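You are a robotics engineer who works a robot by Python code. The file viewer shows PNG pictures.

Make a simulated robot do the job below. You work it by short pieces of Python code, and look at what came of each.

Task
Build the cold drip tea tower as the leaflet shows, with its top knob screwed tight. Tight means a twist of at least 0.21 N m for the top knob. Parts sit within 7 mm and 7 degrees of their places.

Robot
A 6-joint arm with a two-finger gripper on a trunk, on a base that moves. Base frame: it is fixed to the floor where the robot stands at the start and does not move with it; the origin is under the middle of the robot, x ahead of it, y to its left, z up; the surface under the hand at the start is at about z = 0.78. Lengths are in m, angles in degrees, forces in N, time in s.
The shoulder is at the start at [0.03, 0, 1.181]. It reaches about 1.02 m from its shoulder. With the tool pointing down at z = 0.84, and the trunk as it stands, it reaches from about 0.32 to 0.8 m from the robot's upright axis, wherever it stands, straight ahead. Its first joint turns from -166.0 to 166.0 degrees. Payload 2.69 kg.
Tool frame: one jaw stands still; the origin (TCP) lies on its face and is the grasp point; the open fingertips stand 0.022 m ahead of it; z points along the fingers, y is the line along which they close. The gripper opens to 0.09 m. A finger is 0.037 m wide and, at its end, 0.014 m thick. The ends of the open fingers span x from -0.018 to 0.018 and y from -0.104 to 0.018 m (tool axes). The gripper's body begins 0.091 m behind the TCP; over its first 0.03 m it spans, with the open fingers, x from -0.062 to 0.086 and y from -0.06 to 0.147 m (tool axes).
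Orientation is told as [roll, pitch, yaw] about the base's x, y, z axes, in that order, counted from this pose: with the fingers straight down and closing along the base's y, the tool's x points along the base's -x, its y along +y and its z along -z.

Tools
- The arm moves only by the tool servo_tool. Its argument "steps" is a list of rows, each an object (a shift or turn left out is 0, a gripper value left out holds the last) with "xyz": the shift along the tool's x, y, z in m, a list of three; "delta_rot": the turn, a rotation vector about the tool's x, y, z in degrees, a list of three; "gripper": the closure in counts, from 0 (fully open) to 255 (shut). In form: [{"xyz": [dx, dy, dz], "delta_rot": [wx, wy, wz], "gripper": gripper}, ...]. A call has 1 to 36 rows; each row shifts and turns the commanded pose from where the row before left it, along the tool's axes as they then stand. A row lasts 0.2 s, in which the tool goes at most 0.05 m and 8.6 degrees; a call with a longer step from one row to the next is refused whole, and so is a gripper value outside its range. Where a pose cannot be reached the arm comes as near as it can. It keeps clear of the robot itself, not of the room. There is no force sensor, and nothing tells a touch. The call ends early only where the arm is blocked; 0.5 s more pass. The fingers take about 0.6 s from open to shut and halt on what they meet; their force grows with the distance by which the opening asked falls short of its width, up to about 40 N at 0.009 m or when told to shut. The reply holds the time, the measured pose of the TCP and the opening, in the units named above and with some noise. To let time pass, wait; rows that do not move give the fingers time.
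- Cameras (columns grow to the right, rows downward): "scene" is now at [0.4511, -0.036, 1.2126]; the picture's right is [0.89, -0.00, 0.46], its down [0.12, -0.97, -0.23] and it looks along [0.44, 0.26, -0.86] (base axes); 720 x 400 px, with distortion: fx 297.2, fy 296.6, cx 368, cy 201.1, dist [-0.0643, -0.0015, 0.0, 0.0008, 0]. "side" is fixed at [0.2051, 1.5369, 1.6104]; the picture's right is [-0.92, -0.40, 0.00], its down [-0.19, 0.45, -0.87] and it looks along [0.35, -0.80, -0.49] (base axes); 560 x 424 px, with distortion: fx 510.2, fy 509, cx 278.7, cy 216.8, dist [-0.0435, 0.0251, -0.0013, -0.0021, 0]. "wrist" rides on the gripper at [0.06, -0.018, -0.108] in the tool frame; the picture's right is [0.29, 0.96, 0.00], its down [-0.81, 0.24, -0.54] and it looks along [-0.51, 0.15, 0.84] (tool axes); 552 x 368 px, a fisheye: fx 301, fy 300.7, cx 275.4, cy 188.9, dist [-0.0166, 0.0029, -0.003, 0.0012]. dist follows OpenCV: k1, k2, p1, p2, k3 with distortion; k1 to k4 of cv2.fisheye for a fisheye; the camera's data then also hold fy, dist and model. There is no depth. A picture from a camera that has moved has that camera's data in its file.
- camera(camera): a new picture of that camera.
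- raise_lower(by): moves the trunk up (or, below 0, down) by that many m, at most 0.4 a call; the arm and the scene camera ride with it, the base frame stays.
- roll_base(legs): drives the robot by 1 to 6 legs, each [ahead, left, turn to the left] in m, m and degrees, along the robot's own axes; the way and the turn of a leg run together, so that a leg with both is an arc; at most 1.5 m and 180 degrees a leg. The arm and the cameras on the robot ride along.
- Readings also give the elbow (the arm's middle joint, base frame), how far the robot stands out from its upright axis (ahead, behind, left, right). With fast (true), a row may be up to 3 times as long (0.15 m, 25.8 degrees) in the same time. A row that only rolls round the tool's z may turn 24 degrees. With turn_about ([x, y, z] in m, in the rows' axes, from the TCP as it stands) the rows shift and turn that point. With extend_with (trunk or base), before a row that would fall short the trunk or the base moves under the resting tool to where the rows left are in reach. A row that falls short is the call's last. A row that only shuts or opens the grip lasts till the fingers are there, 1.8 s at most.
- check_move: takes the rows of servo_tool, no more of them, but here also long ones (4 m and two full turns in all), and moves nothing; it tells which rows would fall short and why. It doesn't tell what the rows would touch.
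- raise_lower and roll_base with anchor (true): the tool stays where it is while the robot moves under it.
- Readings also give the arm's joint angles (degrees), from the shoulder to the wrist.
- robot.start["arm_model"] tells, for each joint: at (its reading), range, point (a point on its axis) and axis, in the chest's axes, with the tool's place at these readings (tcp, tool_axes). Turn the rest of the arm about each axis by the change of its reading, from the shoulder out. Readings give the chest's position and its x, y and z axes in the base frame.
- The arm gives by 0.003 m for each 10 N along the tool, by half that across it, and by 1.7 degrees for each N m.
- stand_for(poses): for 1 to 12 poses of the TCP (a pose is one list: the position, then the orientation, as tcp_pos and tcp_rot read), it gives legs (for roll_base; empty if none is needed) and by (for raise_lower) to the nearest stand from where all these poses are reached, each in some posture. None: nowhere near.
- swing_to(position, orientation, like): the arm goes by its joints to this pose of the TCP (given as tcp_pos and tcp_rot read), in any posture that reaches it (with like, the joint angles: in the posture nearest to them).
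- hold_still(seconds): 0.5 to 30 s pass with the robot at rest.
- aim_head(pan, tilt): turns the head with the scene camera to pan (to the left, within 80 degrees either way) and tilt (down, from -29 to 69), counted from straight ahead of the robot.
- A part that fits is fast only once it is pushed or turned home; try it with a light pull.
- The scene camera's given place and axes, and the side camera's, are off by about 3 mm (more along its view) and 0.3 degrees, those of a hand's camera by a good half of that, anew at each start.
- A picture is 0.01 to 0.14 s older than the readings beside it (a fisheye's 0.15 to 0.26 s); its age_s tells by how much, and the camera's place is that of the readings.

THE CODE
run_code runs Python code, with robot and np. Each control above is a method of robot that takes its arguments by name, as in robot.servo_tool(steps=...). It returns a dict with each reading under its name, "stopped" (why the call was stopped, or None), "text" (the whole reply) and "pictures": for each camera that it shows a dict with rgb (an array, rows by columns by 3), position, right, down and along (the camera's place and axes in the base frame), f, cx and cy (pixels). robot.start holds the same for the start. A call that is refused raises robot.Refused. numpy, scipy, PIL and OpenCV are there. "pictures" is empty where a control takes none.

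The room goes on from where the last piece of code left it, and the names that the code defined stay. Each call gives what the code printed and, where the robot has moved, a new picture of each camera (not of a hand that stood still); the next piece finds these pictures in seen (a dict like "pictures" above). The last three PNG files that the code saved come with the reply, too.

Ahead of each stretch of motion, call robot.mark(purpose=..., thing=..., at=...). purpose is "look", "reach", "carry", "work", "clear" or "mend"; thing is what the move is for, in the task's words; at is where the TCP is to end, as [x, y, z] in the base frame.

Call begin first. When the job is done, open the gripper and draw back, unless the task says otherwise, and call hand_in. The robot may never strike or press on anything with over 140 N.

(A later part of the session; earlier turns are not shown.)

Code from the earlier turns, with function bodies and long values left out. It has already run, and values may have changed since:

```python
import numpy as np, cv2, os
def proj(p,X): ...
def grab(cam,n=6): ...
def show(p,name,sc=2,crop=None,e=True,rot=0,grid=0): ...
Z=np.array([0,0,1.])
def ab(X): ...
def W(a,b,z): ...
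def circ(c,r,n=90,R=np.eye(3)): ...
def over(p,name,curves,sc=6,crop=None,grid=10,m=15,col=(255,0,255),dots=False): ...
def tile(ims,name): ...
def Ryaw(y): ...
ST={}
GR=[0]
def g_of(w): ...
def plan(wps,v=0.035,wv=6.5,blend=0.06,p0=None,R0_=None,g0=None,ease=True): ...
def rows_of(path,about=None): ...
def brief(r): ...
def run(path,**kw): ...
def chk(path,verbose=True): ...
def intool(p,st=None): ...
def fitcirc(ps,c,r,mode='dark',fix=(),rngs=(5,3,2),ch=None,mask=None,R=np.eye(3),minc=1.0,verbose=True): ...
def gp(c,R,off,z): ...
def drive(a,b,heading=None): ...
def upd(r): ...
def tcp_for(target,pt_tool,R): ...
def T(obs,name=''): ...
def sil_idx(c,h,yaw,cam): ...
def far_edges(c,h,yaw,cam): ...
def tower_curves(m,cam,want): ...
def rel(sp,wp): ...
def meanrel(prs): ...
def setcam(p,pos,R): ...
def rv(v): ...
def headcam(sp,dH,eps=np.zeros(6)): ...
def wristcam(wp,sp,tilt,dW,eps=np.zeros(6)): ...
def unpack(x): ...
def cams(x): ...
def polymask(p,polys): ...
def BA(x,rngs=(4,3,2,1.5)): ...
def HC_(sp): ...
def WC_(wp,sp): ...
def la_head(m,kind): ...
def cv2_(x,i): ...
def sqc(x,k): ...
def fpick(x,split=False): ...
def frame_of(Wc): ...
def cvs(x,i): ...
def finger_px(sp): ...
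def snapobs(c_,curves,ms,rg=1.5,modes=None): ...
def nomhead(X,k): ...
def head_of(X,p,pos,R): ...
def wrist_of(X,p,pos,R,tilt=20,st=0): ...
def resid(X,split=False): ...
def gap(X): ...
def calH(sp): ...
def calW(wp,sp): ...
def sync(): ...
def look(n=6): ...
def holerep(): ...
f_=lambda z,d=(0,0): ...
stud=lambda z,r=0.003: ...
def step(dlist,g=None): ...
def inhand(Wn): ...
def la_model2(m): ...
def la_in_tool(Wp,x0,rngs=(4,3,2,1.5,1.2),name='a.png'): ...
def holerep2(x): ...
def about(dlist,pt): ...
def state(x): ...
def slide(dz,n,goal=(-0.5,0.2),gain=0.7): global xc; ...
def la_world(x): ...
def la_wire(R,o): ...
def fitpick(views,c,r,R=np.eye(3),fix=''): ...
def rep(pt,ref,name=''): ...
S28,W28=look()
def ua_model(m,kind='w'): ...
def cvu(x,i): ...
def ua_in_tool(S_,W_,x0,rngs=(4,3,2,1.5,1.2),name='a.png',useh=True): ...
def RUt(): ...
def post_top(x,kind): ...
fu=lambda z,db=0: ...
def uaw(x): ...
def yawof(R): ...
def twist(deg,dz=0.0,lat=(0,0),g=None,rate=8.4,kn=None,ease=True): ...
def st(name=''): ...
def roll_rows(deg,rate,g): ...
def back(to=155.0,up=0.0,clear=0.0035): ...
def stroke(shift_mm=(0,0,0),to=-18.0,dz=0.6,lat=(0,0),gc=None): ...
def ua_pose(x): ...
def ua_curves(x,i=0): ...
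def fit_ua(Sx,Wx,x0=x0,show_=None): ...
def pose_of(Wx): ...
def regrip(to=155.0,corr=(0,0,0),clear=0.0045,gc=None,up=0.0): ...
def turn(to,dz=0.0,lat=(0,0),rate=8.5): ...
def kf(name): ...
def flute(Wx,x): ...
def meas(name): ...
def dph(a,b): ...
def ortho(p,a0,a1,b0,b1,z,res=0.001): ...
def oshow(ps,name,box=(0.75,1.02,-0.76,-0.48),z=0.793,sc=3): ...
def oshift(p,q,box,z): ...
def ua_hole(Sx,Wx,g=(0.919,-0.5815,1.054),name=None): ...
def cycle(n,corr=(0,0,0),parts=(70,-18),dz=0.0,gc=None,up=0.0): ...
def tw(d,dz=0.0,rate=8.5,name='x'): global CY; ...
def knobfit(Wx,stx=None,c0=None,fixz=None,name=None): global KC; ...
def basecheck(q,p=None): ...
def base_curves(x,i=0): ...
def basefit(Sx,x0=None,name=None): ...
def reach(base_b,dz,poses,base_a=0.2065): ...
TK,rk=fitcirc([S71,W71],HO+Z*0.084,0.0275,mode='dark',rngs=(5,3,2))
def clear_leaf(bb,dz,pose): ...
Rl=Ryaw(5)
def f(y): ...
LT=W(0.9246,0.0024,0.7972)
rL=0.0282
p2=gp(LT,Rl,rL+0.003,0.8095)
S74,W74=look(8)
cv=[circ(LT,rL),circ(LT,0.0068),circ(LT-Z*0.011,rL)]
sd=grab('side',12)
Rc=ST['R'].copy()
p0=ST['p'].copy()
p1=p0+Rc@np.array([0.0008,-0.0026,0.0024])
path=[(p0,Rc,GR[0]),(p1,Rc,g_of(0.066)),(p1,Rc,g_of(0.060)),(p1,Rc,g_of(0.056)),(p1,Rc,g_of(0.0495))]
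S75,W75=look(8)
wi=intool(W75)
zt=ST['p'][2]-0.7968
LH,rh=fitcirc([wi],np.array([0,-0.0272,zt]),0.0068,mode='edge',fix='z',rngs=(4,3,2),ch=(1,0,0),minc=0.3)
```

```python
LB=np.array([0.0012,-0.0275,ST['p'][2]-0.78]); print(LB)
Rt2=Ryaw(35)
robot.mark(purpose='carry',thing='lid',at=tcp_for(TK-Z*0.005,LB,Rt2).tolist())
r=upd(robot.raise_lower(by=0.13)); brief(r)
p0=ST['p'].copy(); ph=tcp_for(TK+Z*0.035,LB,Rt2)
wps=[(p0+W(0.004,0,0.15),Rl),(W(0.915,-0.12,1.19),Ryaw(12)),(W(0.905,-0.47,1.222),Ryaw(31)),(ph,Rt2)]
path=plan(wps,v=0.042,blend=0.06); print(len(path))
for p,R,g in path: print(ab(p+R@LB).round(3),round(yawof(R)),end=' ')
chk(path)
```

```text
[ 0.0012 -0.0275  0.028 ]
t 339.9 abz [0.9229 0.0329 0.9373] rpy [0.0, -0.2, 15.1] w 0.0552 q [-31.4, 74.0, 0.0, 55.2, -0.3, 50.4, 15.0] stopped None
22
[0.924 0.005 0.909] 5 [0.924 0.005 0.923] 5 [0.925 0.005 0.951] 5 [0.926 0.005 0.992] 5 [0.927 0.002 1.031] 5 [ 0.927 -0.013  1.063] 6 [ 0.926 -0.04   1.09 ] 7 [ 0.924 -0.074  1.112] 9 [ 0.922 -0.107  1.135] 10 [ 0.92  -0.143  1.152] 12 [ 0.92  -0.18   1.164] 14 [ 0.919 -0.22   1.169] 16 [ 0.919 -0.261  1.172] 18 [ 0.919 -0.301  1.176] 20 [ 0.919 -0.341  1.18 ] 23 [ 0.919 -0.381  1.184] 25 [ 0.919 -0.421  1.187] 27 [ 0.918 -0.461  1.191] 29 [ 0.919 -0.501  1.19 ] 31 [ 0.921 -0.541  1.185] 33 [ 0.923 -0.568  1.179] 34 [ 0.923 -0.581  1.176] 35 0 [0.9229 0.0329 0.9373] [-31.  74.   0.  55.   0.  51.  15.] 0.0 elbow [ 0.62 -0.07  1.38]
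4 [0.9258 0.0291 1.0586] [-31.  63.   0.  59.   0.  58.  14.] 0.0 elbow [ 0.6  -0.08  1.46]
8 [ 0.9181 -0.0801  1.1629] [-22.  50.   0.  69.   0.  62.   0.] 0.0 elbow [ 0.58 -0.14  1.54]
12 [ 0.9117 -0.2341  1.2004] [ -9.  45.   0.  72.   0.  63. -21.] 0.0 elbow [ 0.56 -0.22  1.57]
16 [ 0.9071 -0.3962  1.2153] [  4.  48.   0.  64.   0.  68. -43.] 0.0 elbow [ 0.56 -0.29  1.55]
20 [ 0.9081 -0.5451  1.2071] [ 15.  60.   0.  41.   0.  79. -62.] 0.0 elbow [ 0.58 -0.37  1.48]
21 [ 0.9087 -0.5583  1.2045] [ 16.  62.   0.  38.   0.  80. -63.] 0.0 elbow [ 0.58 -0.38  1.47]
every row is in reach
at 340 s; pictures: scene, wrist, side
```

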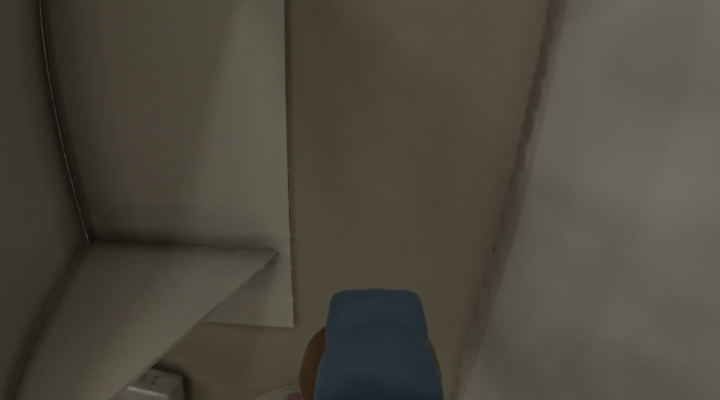

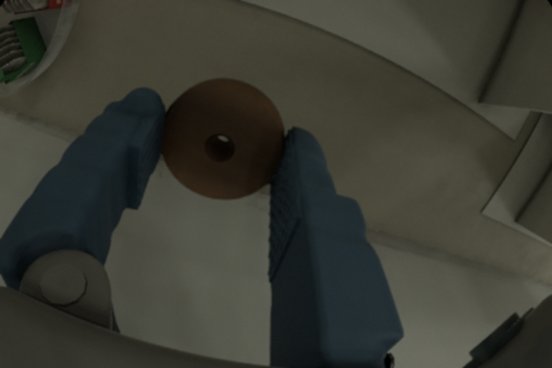

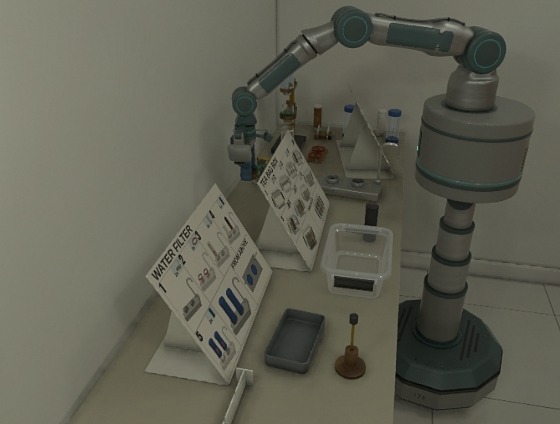

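```python
r=run(path); r=upd(robot.hold_still(seconds=0.5))
S76,W76=look(8); wi=intool(W76)
LH2,_=fitcirc([wi],LH,0.0068,mode='edge',fix='zr',rngs=(4,3,2),ch=(1,0,0),minc=0.3); print(LH2,LH)
lb=ST['p']+ST['R']@LB
cv=[circ(TK,0.0275)]
tile([over(S76,None,cv,sc=6,m=22,dots=True),over(W76,None,cv,sc=6,m=32,dots=True)],'k.png')
rep(LB,TK,'lid bottom - rim')
sd=grab('side',16); uv=proj(sd,TK)[0]; show(sd,'sd.png',18,(uv[0]-22,uv[1]-25,uv[0]+22,uv[1]+15))
```

```text
t 345.2 abz [ 0.9099 -0.559   1.2071] rpy [-0.5, -0.2, 45.8] w 0.0552 q [15.9, 60.5, 0.0, 39.7, 0.0, 79.1, -63.1] stopped None
  err mm [ 1.2 -0.7  2.6] deg [-0.17 -0.15  0.28]
fit [ 0.0012 -0.0275  0.0112  0.0068] ab [-0.0039 -0.0272  0.0112] n 90 med res 0.1
[ 0.0012 -0.0275  0.0112] [ 0.0012 -0.0275  0.0112]
lid bottom - rim [ 1.16 -1.12 37.05]
at 346 s; pictures: scene, wrist, side, k.png, sd.png
```

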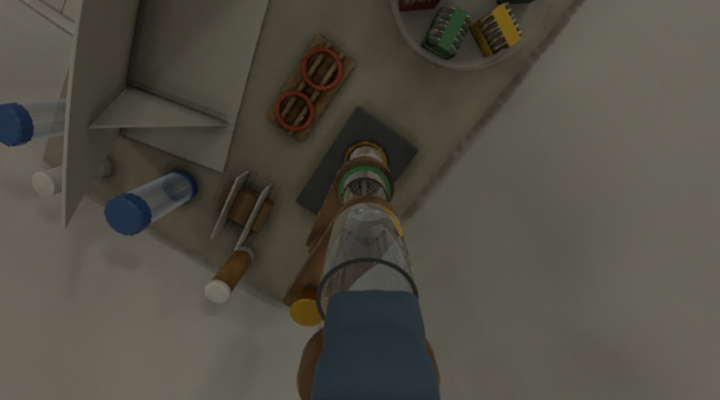

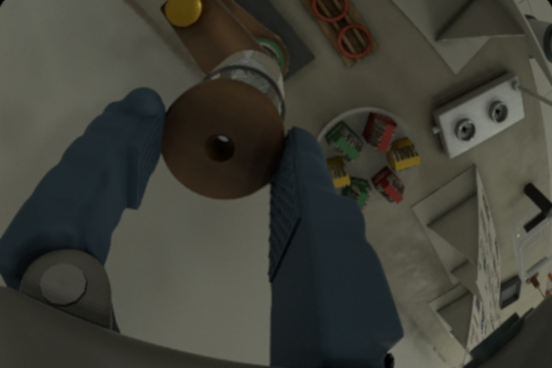

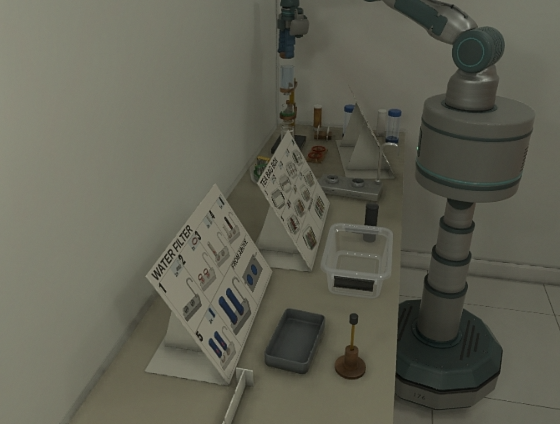

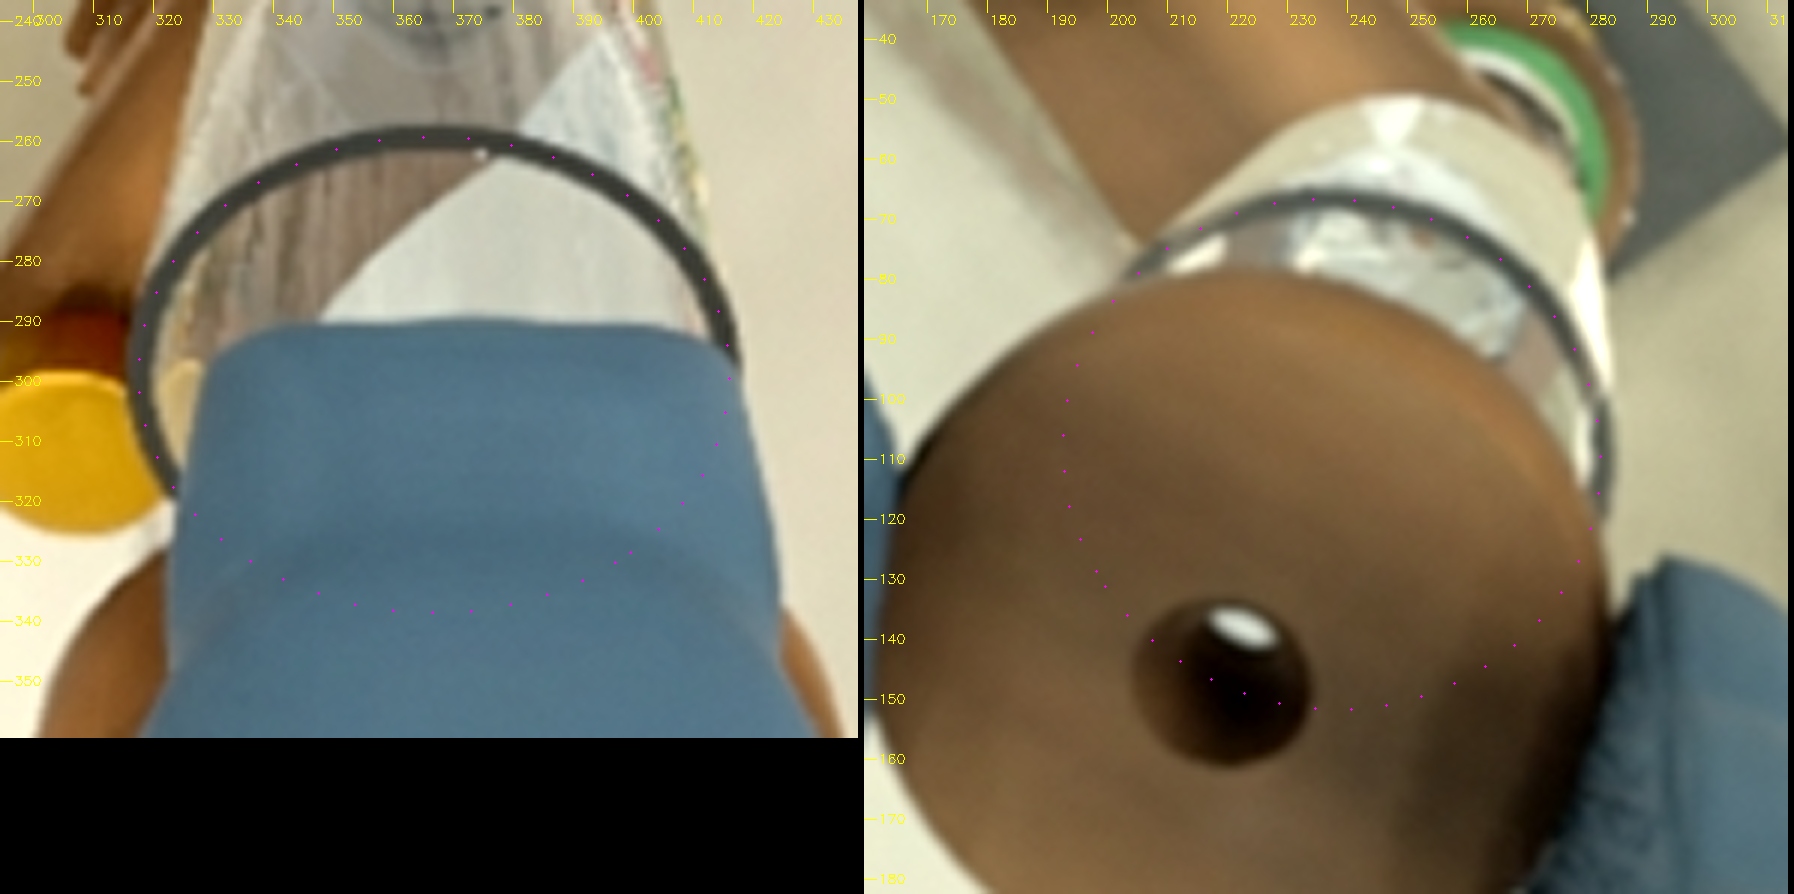

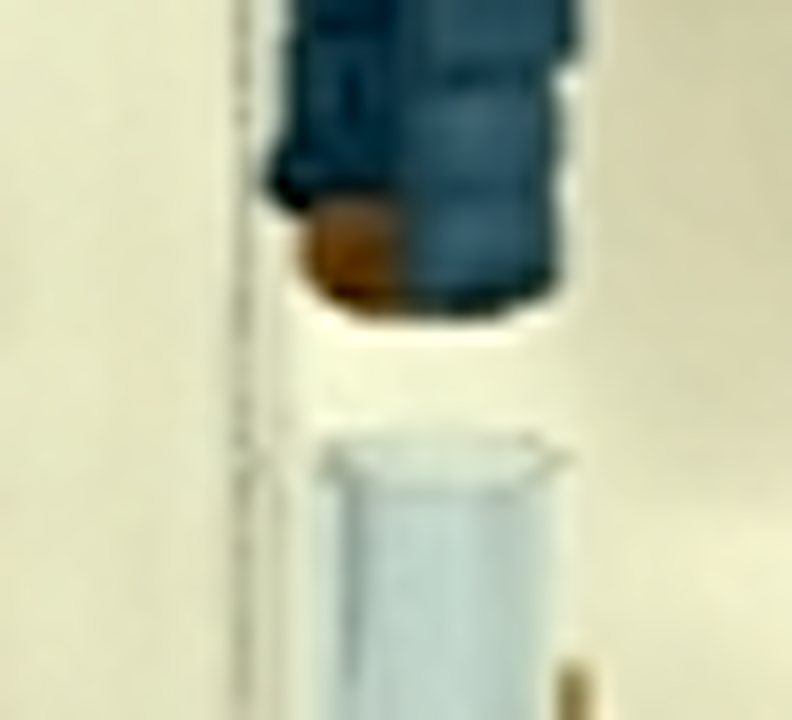

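```python
d=rep(LB,TK,'now')
pt=tcp_for(TK+Z*0.004,LB,Rt2)
r=run(plan([(pt+Z*0.012,Rt2),(pt,Rt2)],v=0.014,blend=0.005))
d=rep(LB,TK,'lid bottom - rim')
```

```text
now [ 1.16 -1.12 37.05]
t 347.0 abz [ 0.9078 -0.5569  1.1744] rpy [-0.3, -0.2, 45.3] w 0.0552 q [15.9, 60.9, 0.0, 43.9, 0.1, 74.7, -62.6] stopped None
  err mm [-0.9  1.3  0.9] deg [-0.04 -0.01 -0.23]
lid bottom - rim [-0.95  1.23  4.96]
at 347 s; pictures: scene, wrist, side
```

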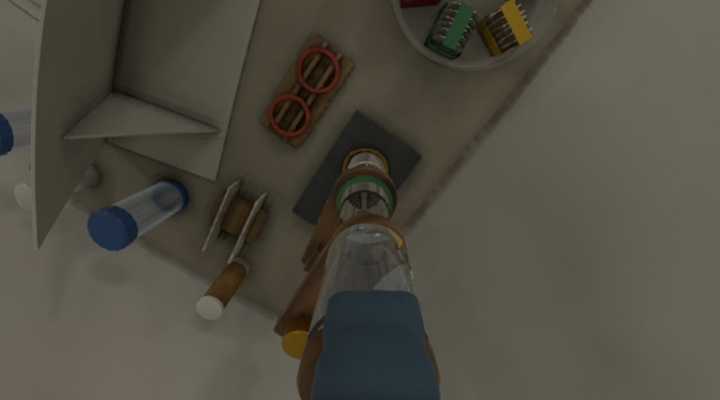

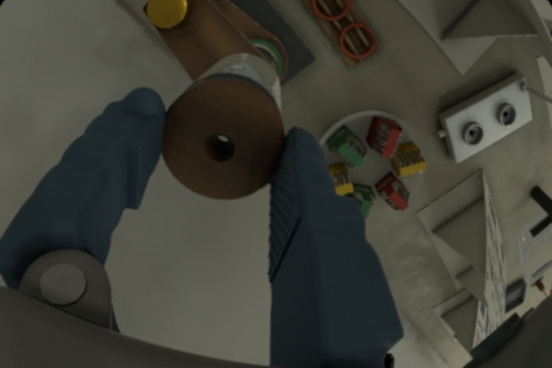

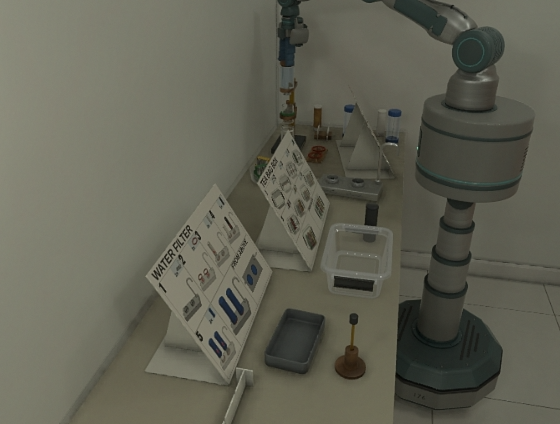

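```python
r=step([(0.5,-0.6,-1.5),(0.7,-0.9,-3.3)])
d=rep(LB,TK,'lid bottom - rim')
```

```text
t 347.7 abz [ 0.9083 -0.5587  1.1709] rpy [-0.3, -0.2, 45.3] w 0.0552 q [16.0, 61.4, 0.0, 43.5, 0.1, 74.6, -62.7] stopped None
  err mm [-0.2 -0.8 -0.2] deg [-0.   -0.01  0.01]
  moved true [ 0.52 -1.72 -3.48] reading [ 0.39 -2.82 -3.9 ] reading-true [ 0.5 -1.5 -0.6]
lid bottom - rim [-0.43 -0.49  1.48]
at 348 s; pictures: scene, wrist, side
```

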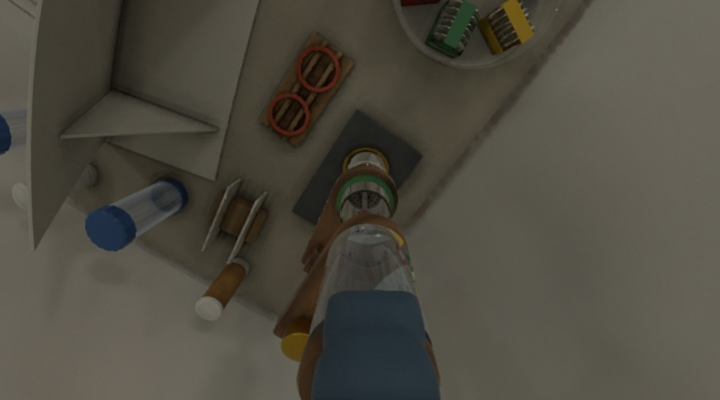

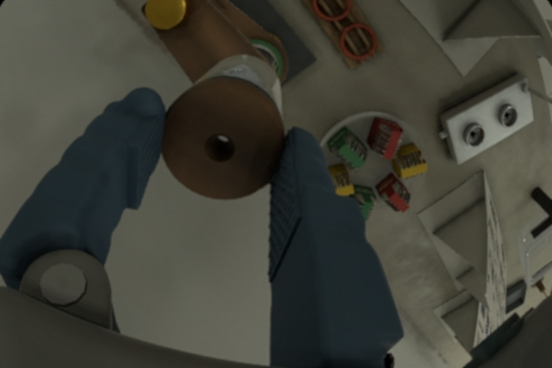

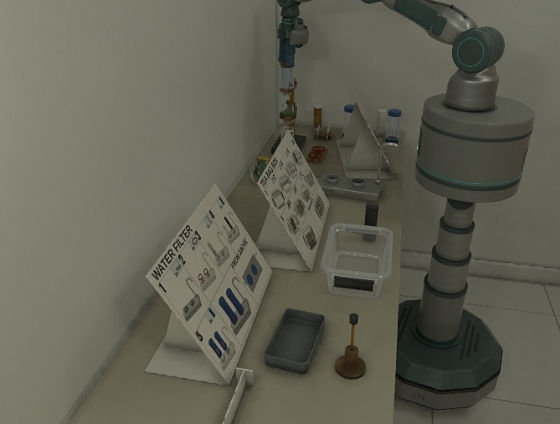

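```python
r=step([(0.2,0.15,-2),(0.2,0.15,-4.5)])
d=rep(LB,TK,'lid bottom - rim'); print(ST['tcp_rot'])
if d[2]<-2.0:
    r=step([(0,0,-1.8),(0,0,-3.5)]); d=rep(LB,TK,'lid bottom - rim'); print(ST['tcp_rot'])
S77,W77=look(8); wi=intool(W77)
LH2,_=fitcirc([wi],LH,0.0068,mode='edge',fix='zr',rngs=(4,3,2),ch=(1,0,0),minc=0.3); print(LH2,LH)
sd=grab('side',16); uv=proj(sd,TK)[0]; b=show(sd,None,18,(uv[0]-22,uv[1]-20,uv[0]+22,uv[1]+20))
tile([over(W77,None,[circ(TK,0.0286)],sc=5,m=20,dots=True),b],'k.png')
```

```text
t 348.6 abz [ 0.9085 -0.5574  1.1657] rpy [-0.3, -0.2, 45.3] w 0.0552 q [15.9, 61.5, 0.0, 44.1, 0.1, 73.9, -62.6] stopped None
  err mm [-0.1  1.1 -0.8] deg [-0.02  0.    0.01]
  moved true [ 0.14  1.28 -5.28] reading [ 0.07  2.02 -4.4 ] reading-true [ 0.4 -0.8  0.2]
lid bottom - rim [-0.28  0.79 -3.79]
[-0.3, -0.2, 45.3]
t 349.1 abz [ 0.9083 -0.5576  1.1648] rpy [-0.3, -0.2, 45.3] w 0.0552 q [15.9, 61.6, 0.0, 44.0, 0.1, 73.8, -62.6] stopped None
  err mm [-0.1 -0.2  2.7] deg [-0.01 -0.07  0.  ]
  moved true [-0.15 -0.18 -0.82] reading [-0.51 -0.01 -0.7 ] reading-true [ 0.1 -0.6  0.4]
lid bottom - rim [-0.4   0.59 -4.59]
[-0.3, -0.2, 45.3]
fit [ 0.0012 -0.0275  0.0112  0.0068] ab [-0.0039 -0.0272  0.0112] n 90 med res 0.11
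[ 0.0012 -0.0275  0.0112] [ 0.0012 -0.0275  0.0112]
at 349 s; pictures: scene, wrist, side, k.png
```

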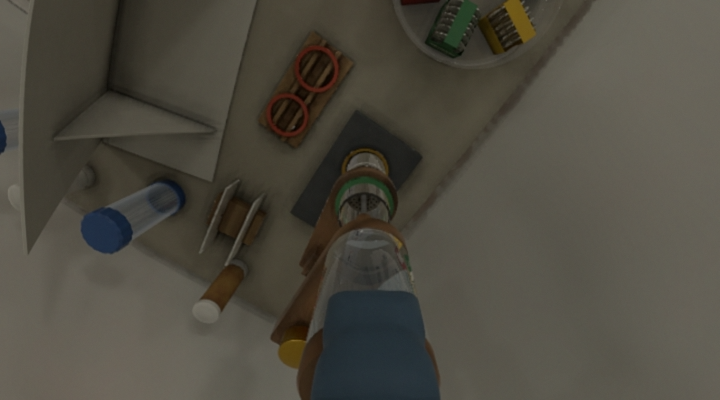

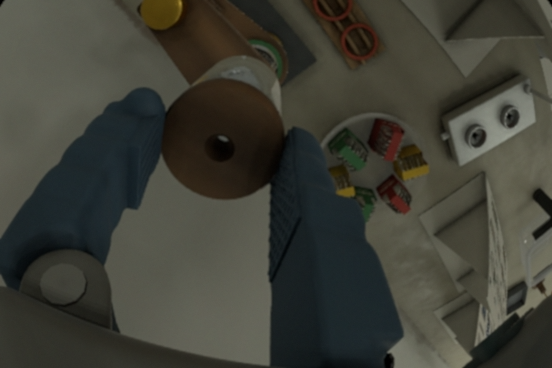

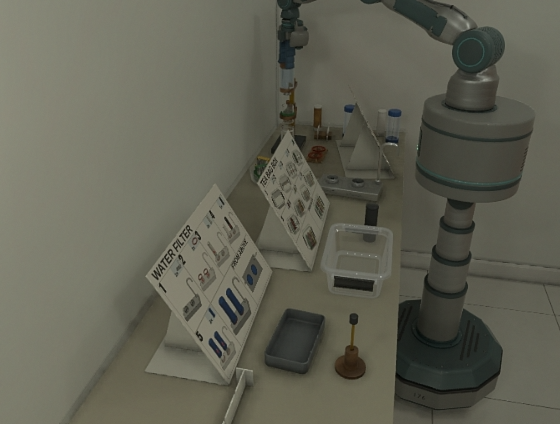

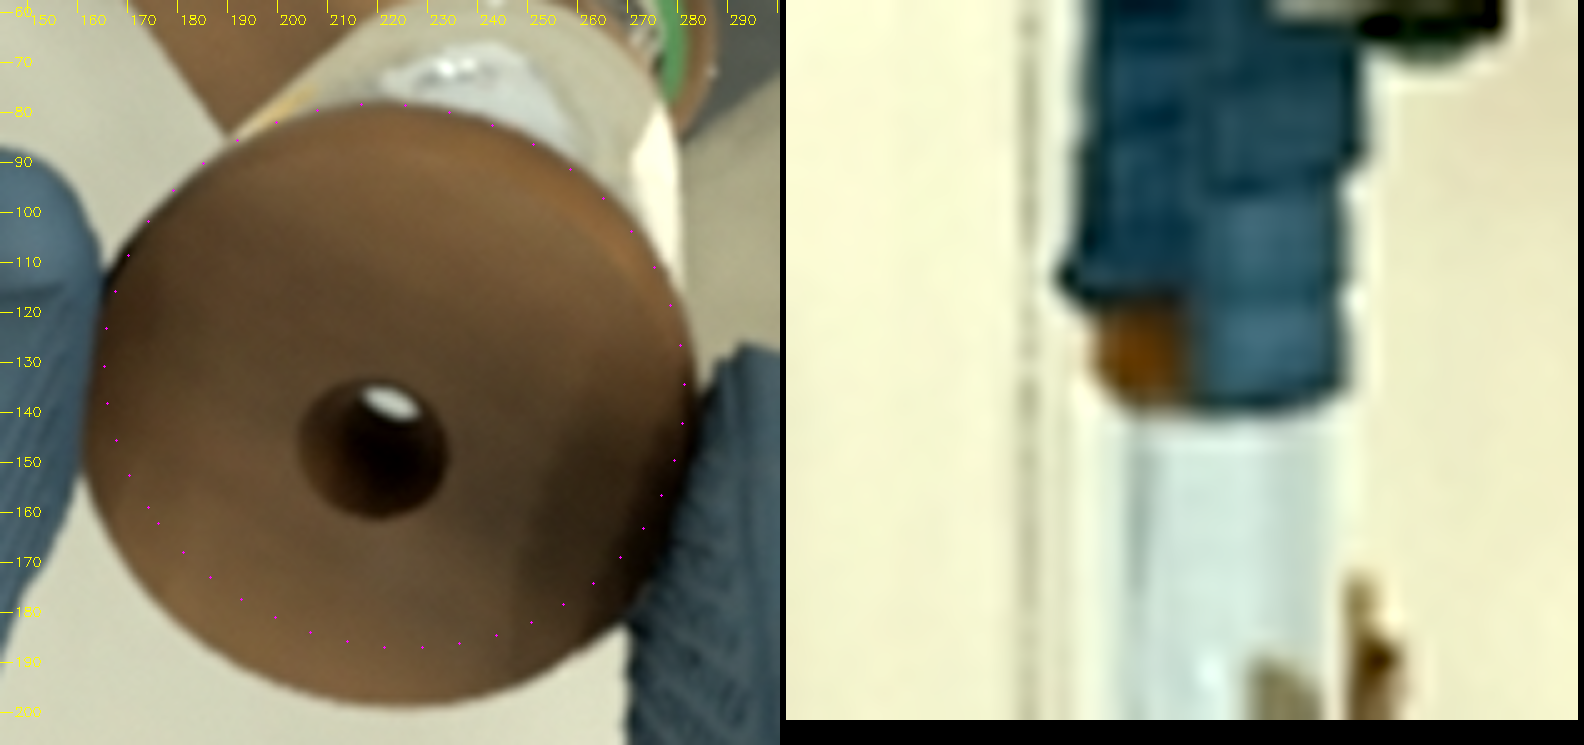

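```python
Rc=ST['R'].copy(); p0=ST['p'].copy(); G1=g_of(0.068)
pu=p0+Rc[:,1]*0.004; pu[2]=1.222
robot.mark(purpose='clear',thing='lid',at=pu.tolist())
p1=p0+Z*0.0018
path=[(p0,Rc,GR[0]),(p1,Rc,GR[0]),(p1,Rc,G1)]+plan([(p1+Rc[:,1]*0.004+Z*0.004,Rc,G1),(pu+Z*0.002,Rc,G1)],v=0.022,blend=0.004,p0=p1,R0_=Rc,g0=G1)[1:]
r=run(path); r=upd(robot.hold_still(seconds=0.5))
S78,W78=look(8)
g=TK+Z*0.0122
LHo,rh=fitcirc([W78],g,0.0068,mode='edge',fix='z',rngs=(4,3,2),ch=(1,0,0),minc=0.3)
cv=[circ(LHo,rh),circ(LHo,0.0278),circ(TK,0.0286)]
sd=grab('side',16); uv=proj(sd,TK)[0]; b=show(sd,None,12,(uv[0]-20,uv[1]-20,uv[0]+20,uv[1]+40))
tile([over(S78,None,cv,sc=5,m=18,dots=True),over(W78,None,cv,sc=5.5,m=15,dots=True),b],'k.png')
print('hole - tank axis',(ab(LHo-TK)*1000).round(2))
```

```text
t 351.1 abz [ 0.9067 -0.5551  1.2209] rpy [-0.2, -0.2, 45.2] w 0.068 q [15.8, 59.1, 0.0, 40.4, 0.1, 80.1, -62.5] stopped None
  err mm [ 0.6 -0.8 -3.1] deg [ 0.07  0.13 -0.03]
fit [ 1.0146 -0.4041  1.1536  0.0067] ab [ 0.924  -0.5822  1.1536] n 68 med res 0.06
hole - tank axis [ 0.52 -0.72 12.2 ]
at 352 s; pictures: scene, wrist, side, k.png
```

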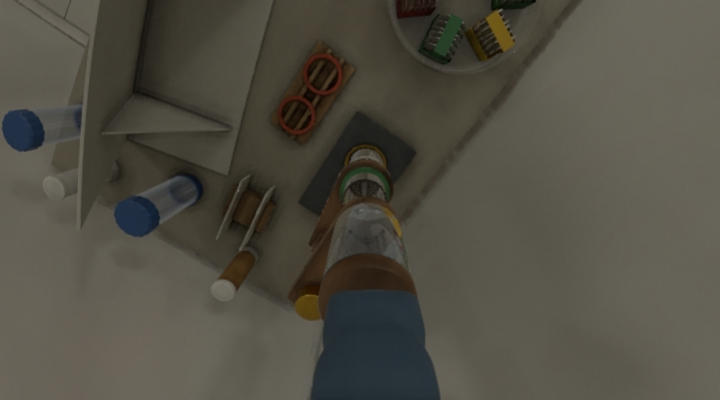

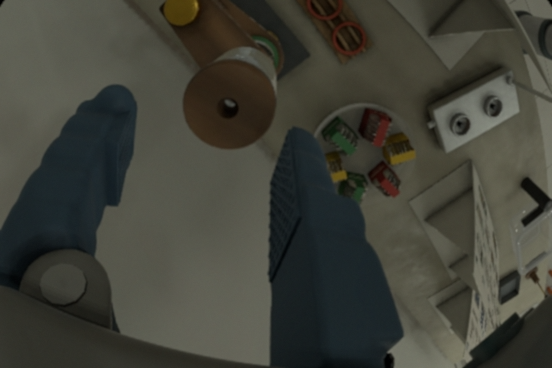

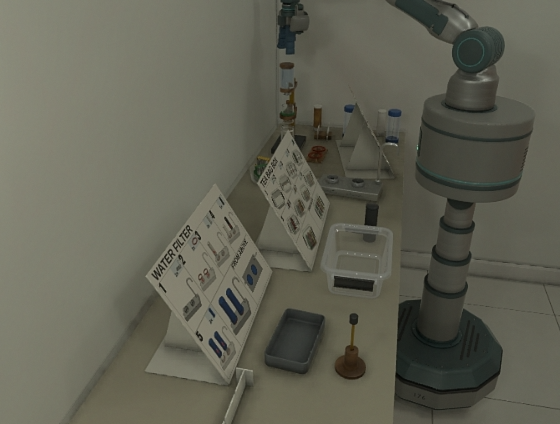

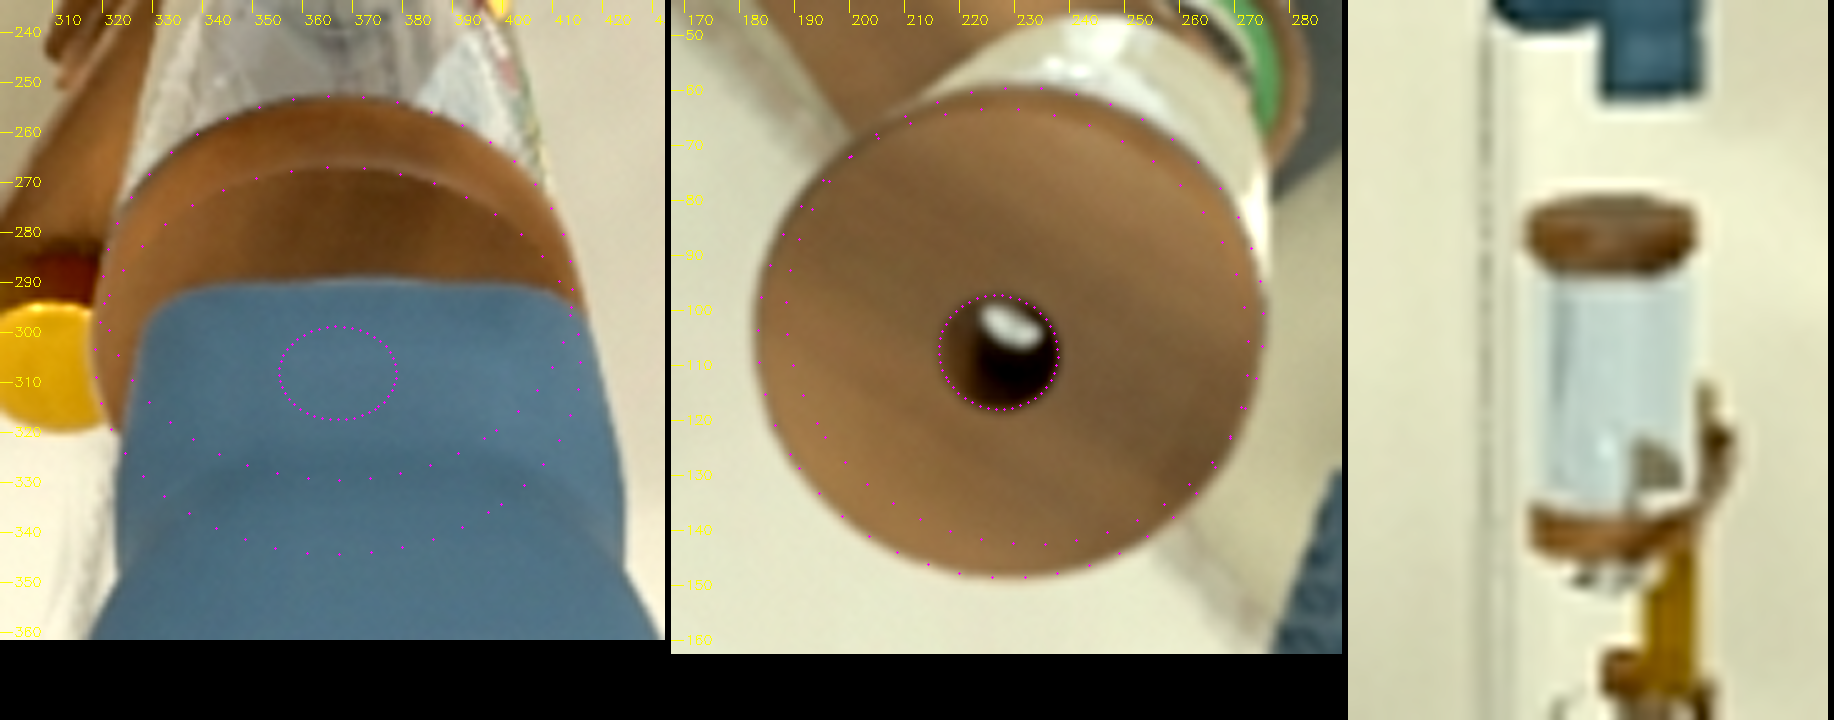

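```python
ND=W(0.512,0.646,0.926)
uv=proj(sd,ND)[0]; a=over(sd,None,[circ(ND,0.008),np.array([W(0.512,0.646,0.78)]),np.array([W(0.512,0.646,0.83)])],sc=11,crop=(uv[0]-28,uv[1]-10,uv[0]+22,uv[1]+70),dots=True)
b=over(S28,None,[circ(ND,0.008),np.array([W(0.512,0.646,0.78)])],sc=8,m=25,dots=True)
tile([a,b],'k.png')
Rd=Ryaw(35)
for bb in (-0.03,-0.06,-0.09):
    print(bb); [print('  ',o) for o in reach(bb,0,[(gp(ND,Rd,0.008,0.92),Rd),(gp(ND,Rd,0.008,1.12),Rd)],base_a=0.209)]
for bb in (-0.30,-0.34,-0.38,-0.42):
    print(bb); [print('  ',o) for o in reach(bb,0,[(gp(LHo,Rd,0.008,1.33),Rd)],base_a=0.209)]
```

```text
-0.03
   ([-81.0, 82.0, 0.0, 42.0, -0.0, 56.0, 34.0], np.float64(0.0), [0.39, 0.34, 1.33])
   ([-81.0, 63.0, 0.0, 49.0, -0.0, 68.0, 34.0], np.float64(0.0), [0.38, 0.31, 1.46])
-0.06
   ([-82.0, 96.0, 0.0, 12.0, -0.0, 73.0, 35.0], np.float64(0.0), [0.38, 0.31, 1.23])
   ([-82.0, 71.0, 0.0, 33.0, -0.0, 76.0, 35.0], np.float64(0.0), [0.38, 0.3, 1.41])
-0.09
   ([-83.0, 96.0, 0.0, 12.0, -0.0, 69.0, 36.0], np.float64(0.0181), [0.38, 0.28, 1.23])
   ([-83.0, 81.0, 0.0, 12.0, -0.0, 85.0, 36.0], np.float64(0.0093), [0.38, 0.28, 1.34])
-0.3
   ([10.0, 54.0, 0.0, 34.0, 0.0, 92.0, -56.0], np.float64(0.0), [0.57, -0.44, 1.52])
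-0.34
   ([7.0, 50.0, 0.0, 42.0, -0.0, 88.0, -53.0], np.float64(0.0), [0.56, -0.46, 1.54])
-0.38
   ([3.0, 47.0, 0.0, 48.0, -0.0, 85.0, -50.0], np.float64(0.0), [0.56, -0.48, 1.56])
-0.42
   ([0.0, 45.0, 0.0, 52.0, -0.0, 83.0, -47.0], np.float64(0.0), [0.55, -0.5, 1.57])
at 352 s; pictures: k.png
```

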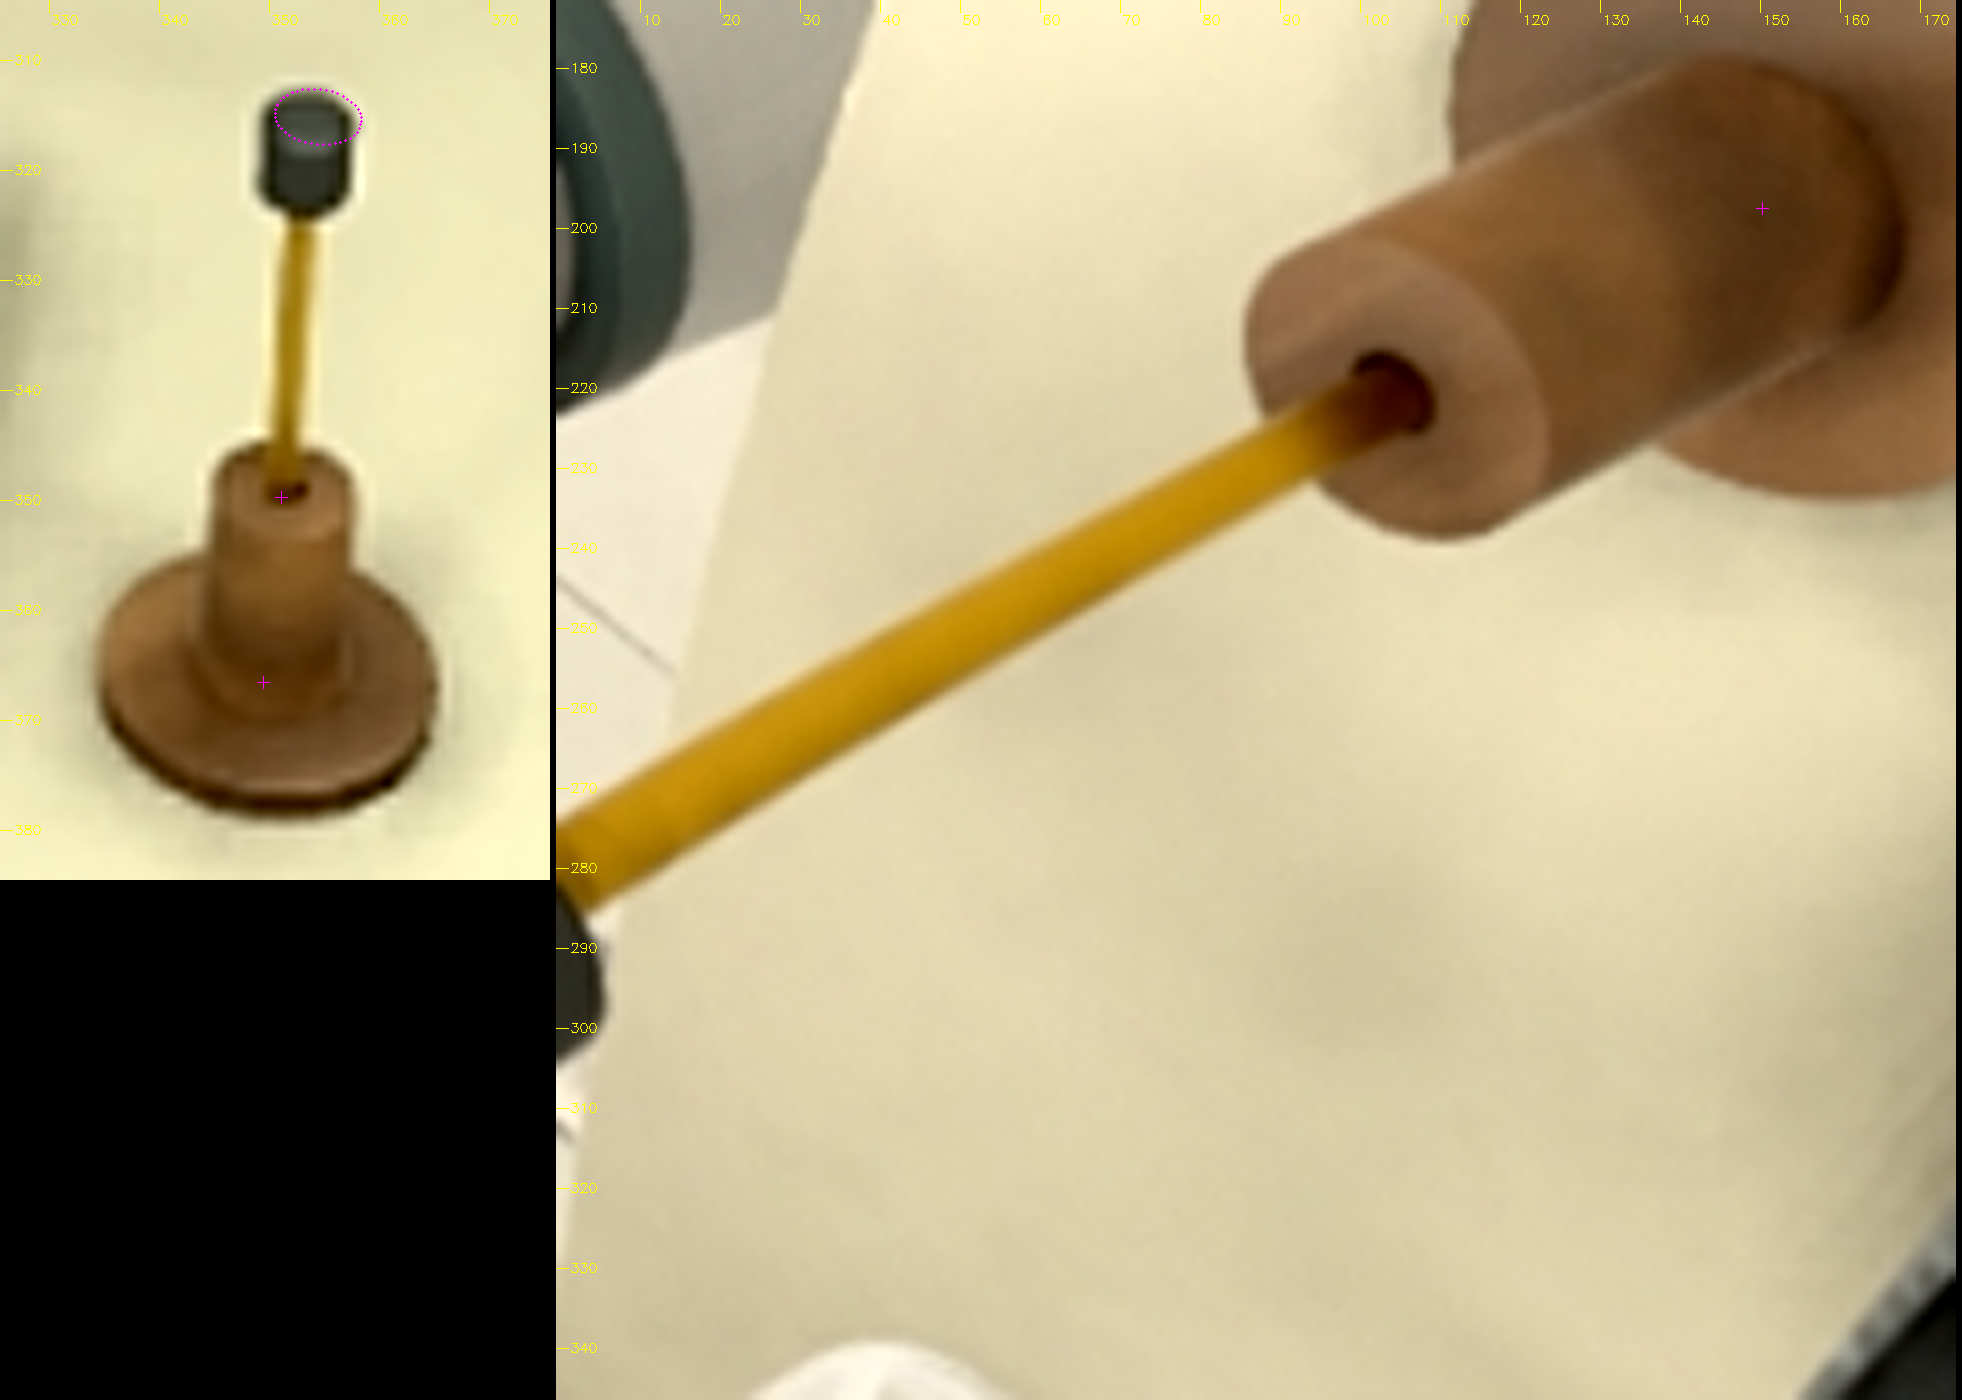

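```python
ND=W(0.513,0.646,0.926)
robot.mark(purpose='reach',thing='needle',at=gp(ND,Rd,0.009,0.925).tolist())
r=drive(0.207,-0.01)
ph=gp(ND,Rd,0.009+0.006,0.985); G2=g_of(0.034)
wps=[(W(0.72,0.12,1.20),Rd,g_of(0.05)),(ph+Z*0.075+W(0.01,-0.02,0),Rd,G2),(ph,Rd,G2)]
path=plan(wps,v=0.046,blend=0.08); print(len(path))
for p,R,g in path[::2]: print(ab(p).round(3),end=' ')
rows=rows_of(path); txt=robot.check_move(steps=rows)['text']; print(txt)
if 'every row is in reach' in txt:
    r=run(path); r=upd(robot.hold_still(seconds=0.5))
    S79,W79=look(8)
    cv=[circ(ND,0.0085),circ(ND-Z*0.017,0.0085),circ(W(0.512,0.646,0.83),0.015)]
    tile([over(S79,None,cv,sc=7,m=22,dots=True),over(W79,None,cv,sc=8,m=22,dots=True)],'k.png')
```

```text
t 353.2 abz [ 0.9026 -0.373   1.2194] rpy [0.0, -0.1, 45.0] w 0.068 q [15.8, 59.3, 0.0, 40.2, 0.1, 80.1, -62.5] stopped None
base ab [ 0.2082 -0.017   0.    ] -1.5 [0.827, 0.27, 0.27, 0.287]
29
[ 0.903 -0.373  1.219] [ 0.886 -0.329  1.218] [ 0.855 -0.245  1.214] [ 0.824 -0.16   1.211] [ 0.792 -0.075  1.208] [0.761 0.01  1.204] [0.729 0.094 1.199] [0.697 0.177 1.184] [0.665 0.259 1.162] [0.633 0.34  1.14 ] [0.6   0.422 1.118] [0.568 0.504 1.096] [0.535 0.585 1.074] [0.51  0.646 1.029] [0.504 0.658 0.985] every row is in reach
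t 360.0 abz [0.5068 0.6577 0.9823] rpy [-0.3, -0.1, 45.6] w 0.0341 q [-80.6, 71.0, 0.0, 53.9, -0.4, 55.0, 33.7] stopped None
  err mm [ 2.4 -0.6 -2.7] deg [-0.23 -0.09  0.09]
at 360 s; pictures: scene, wrist, side, k.png
```

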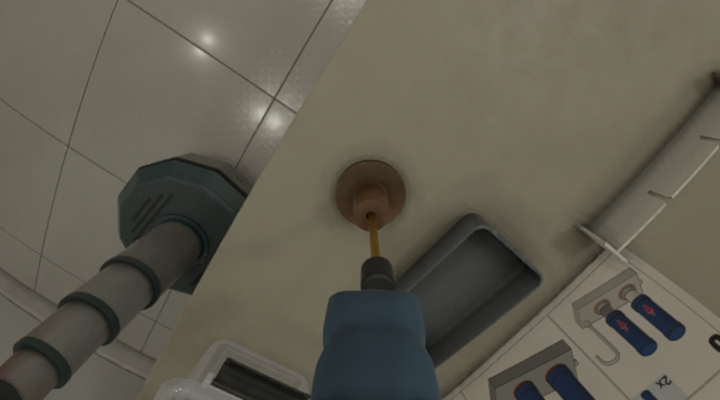

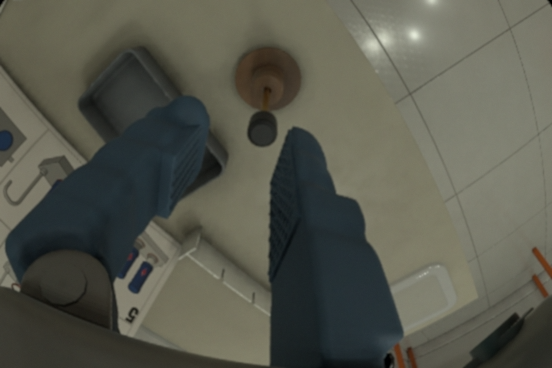

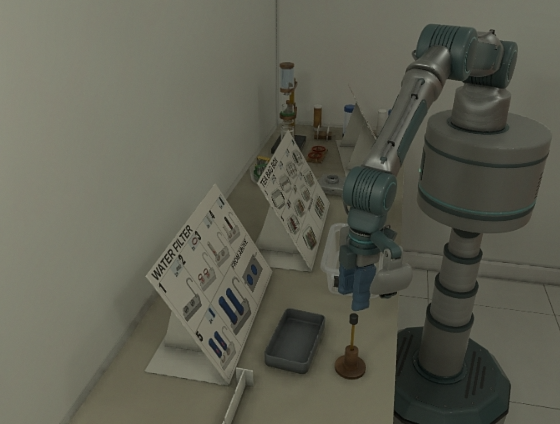

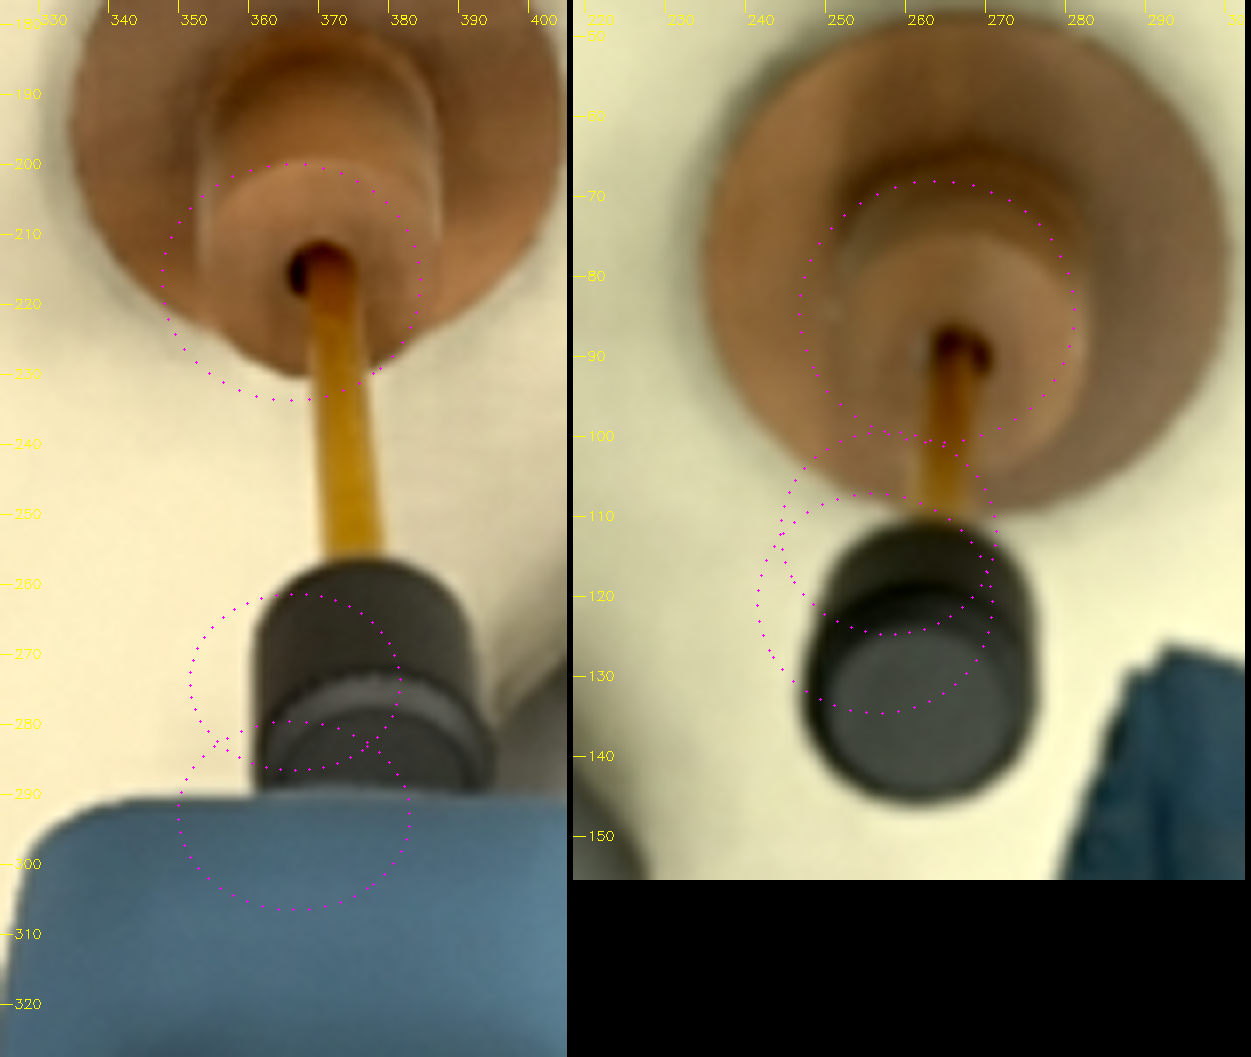

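```python
NT,r1=fitpick([(S79,[(378,277.7),(370,280),(386,280.3),(365.3,287),(390.8,287)]),(W79,[(261.7,123.6),(250.7,133.5),(272.7,134),(261.5,143.9),(254,126.5),(269.5,126.7),(254,141),(269.3,141.2)])],ND,0.0065)
NS,r2=fitpick([(S79,[(378,273),(368,276.5),(388,277),(361,286),(395,286)]),(W79,[(262,118),(247,132),(276.7,132.5),(261.5,146.7)])],ND,0.0085)
NB,r3=fitpick([(S79,[(376,256),(366,259.3),(386,259),(361,268),(391.3,268)]),(W79,[(263.5,110.3),(254,114.2),(272.5,114.5),(249.7,121),(276.3,122)])],ND-Z*0.017,0.0085)
SH=T([(S79,(370.3,215.5)),(W79,(267,90))],'stand hole')
ax=NT-SH; print('lean',np.degrees(ab(ax)[:2]/ax[2]))
cv=[circ(NT,r1),circ(NS,r2),circ(NB,r3),circ(SH,0.0038)]
tile([over(S79,None,cv,sc=9,m=12,dots=True),over(W79,None,cv,sc=11,m=12,dots=True)],'k.png')
print(ST['R'].T@(NT-ST['p']))
```

```text
pick fit ab [0.5148 0.6534 0.9286] r 0.0064 res 0.22
pick fit ab [0.5148 0.6531 0.928 ] r 0.0087 res 1.01
pick fit ab [0.5145 0.6531 0.9113] r 0.0084 res 0.34
stand hole [0.5125 0.6508 0.8345] [0.0003, 0.0003]
lean [1.4282 1.6295]
[-0.0041 -0.008   0.0532]
at 360 s; pictures: k.png
```

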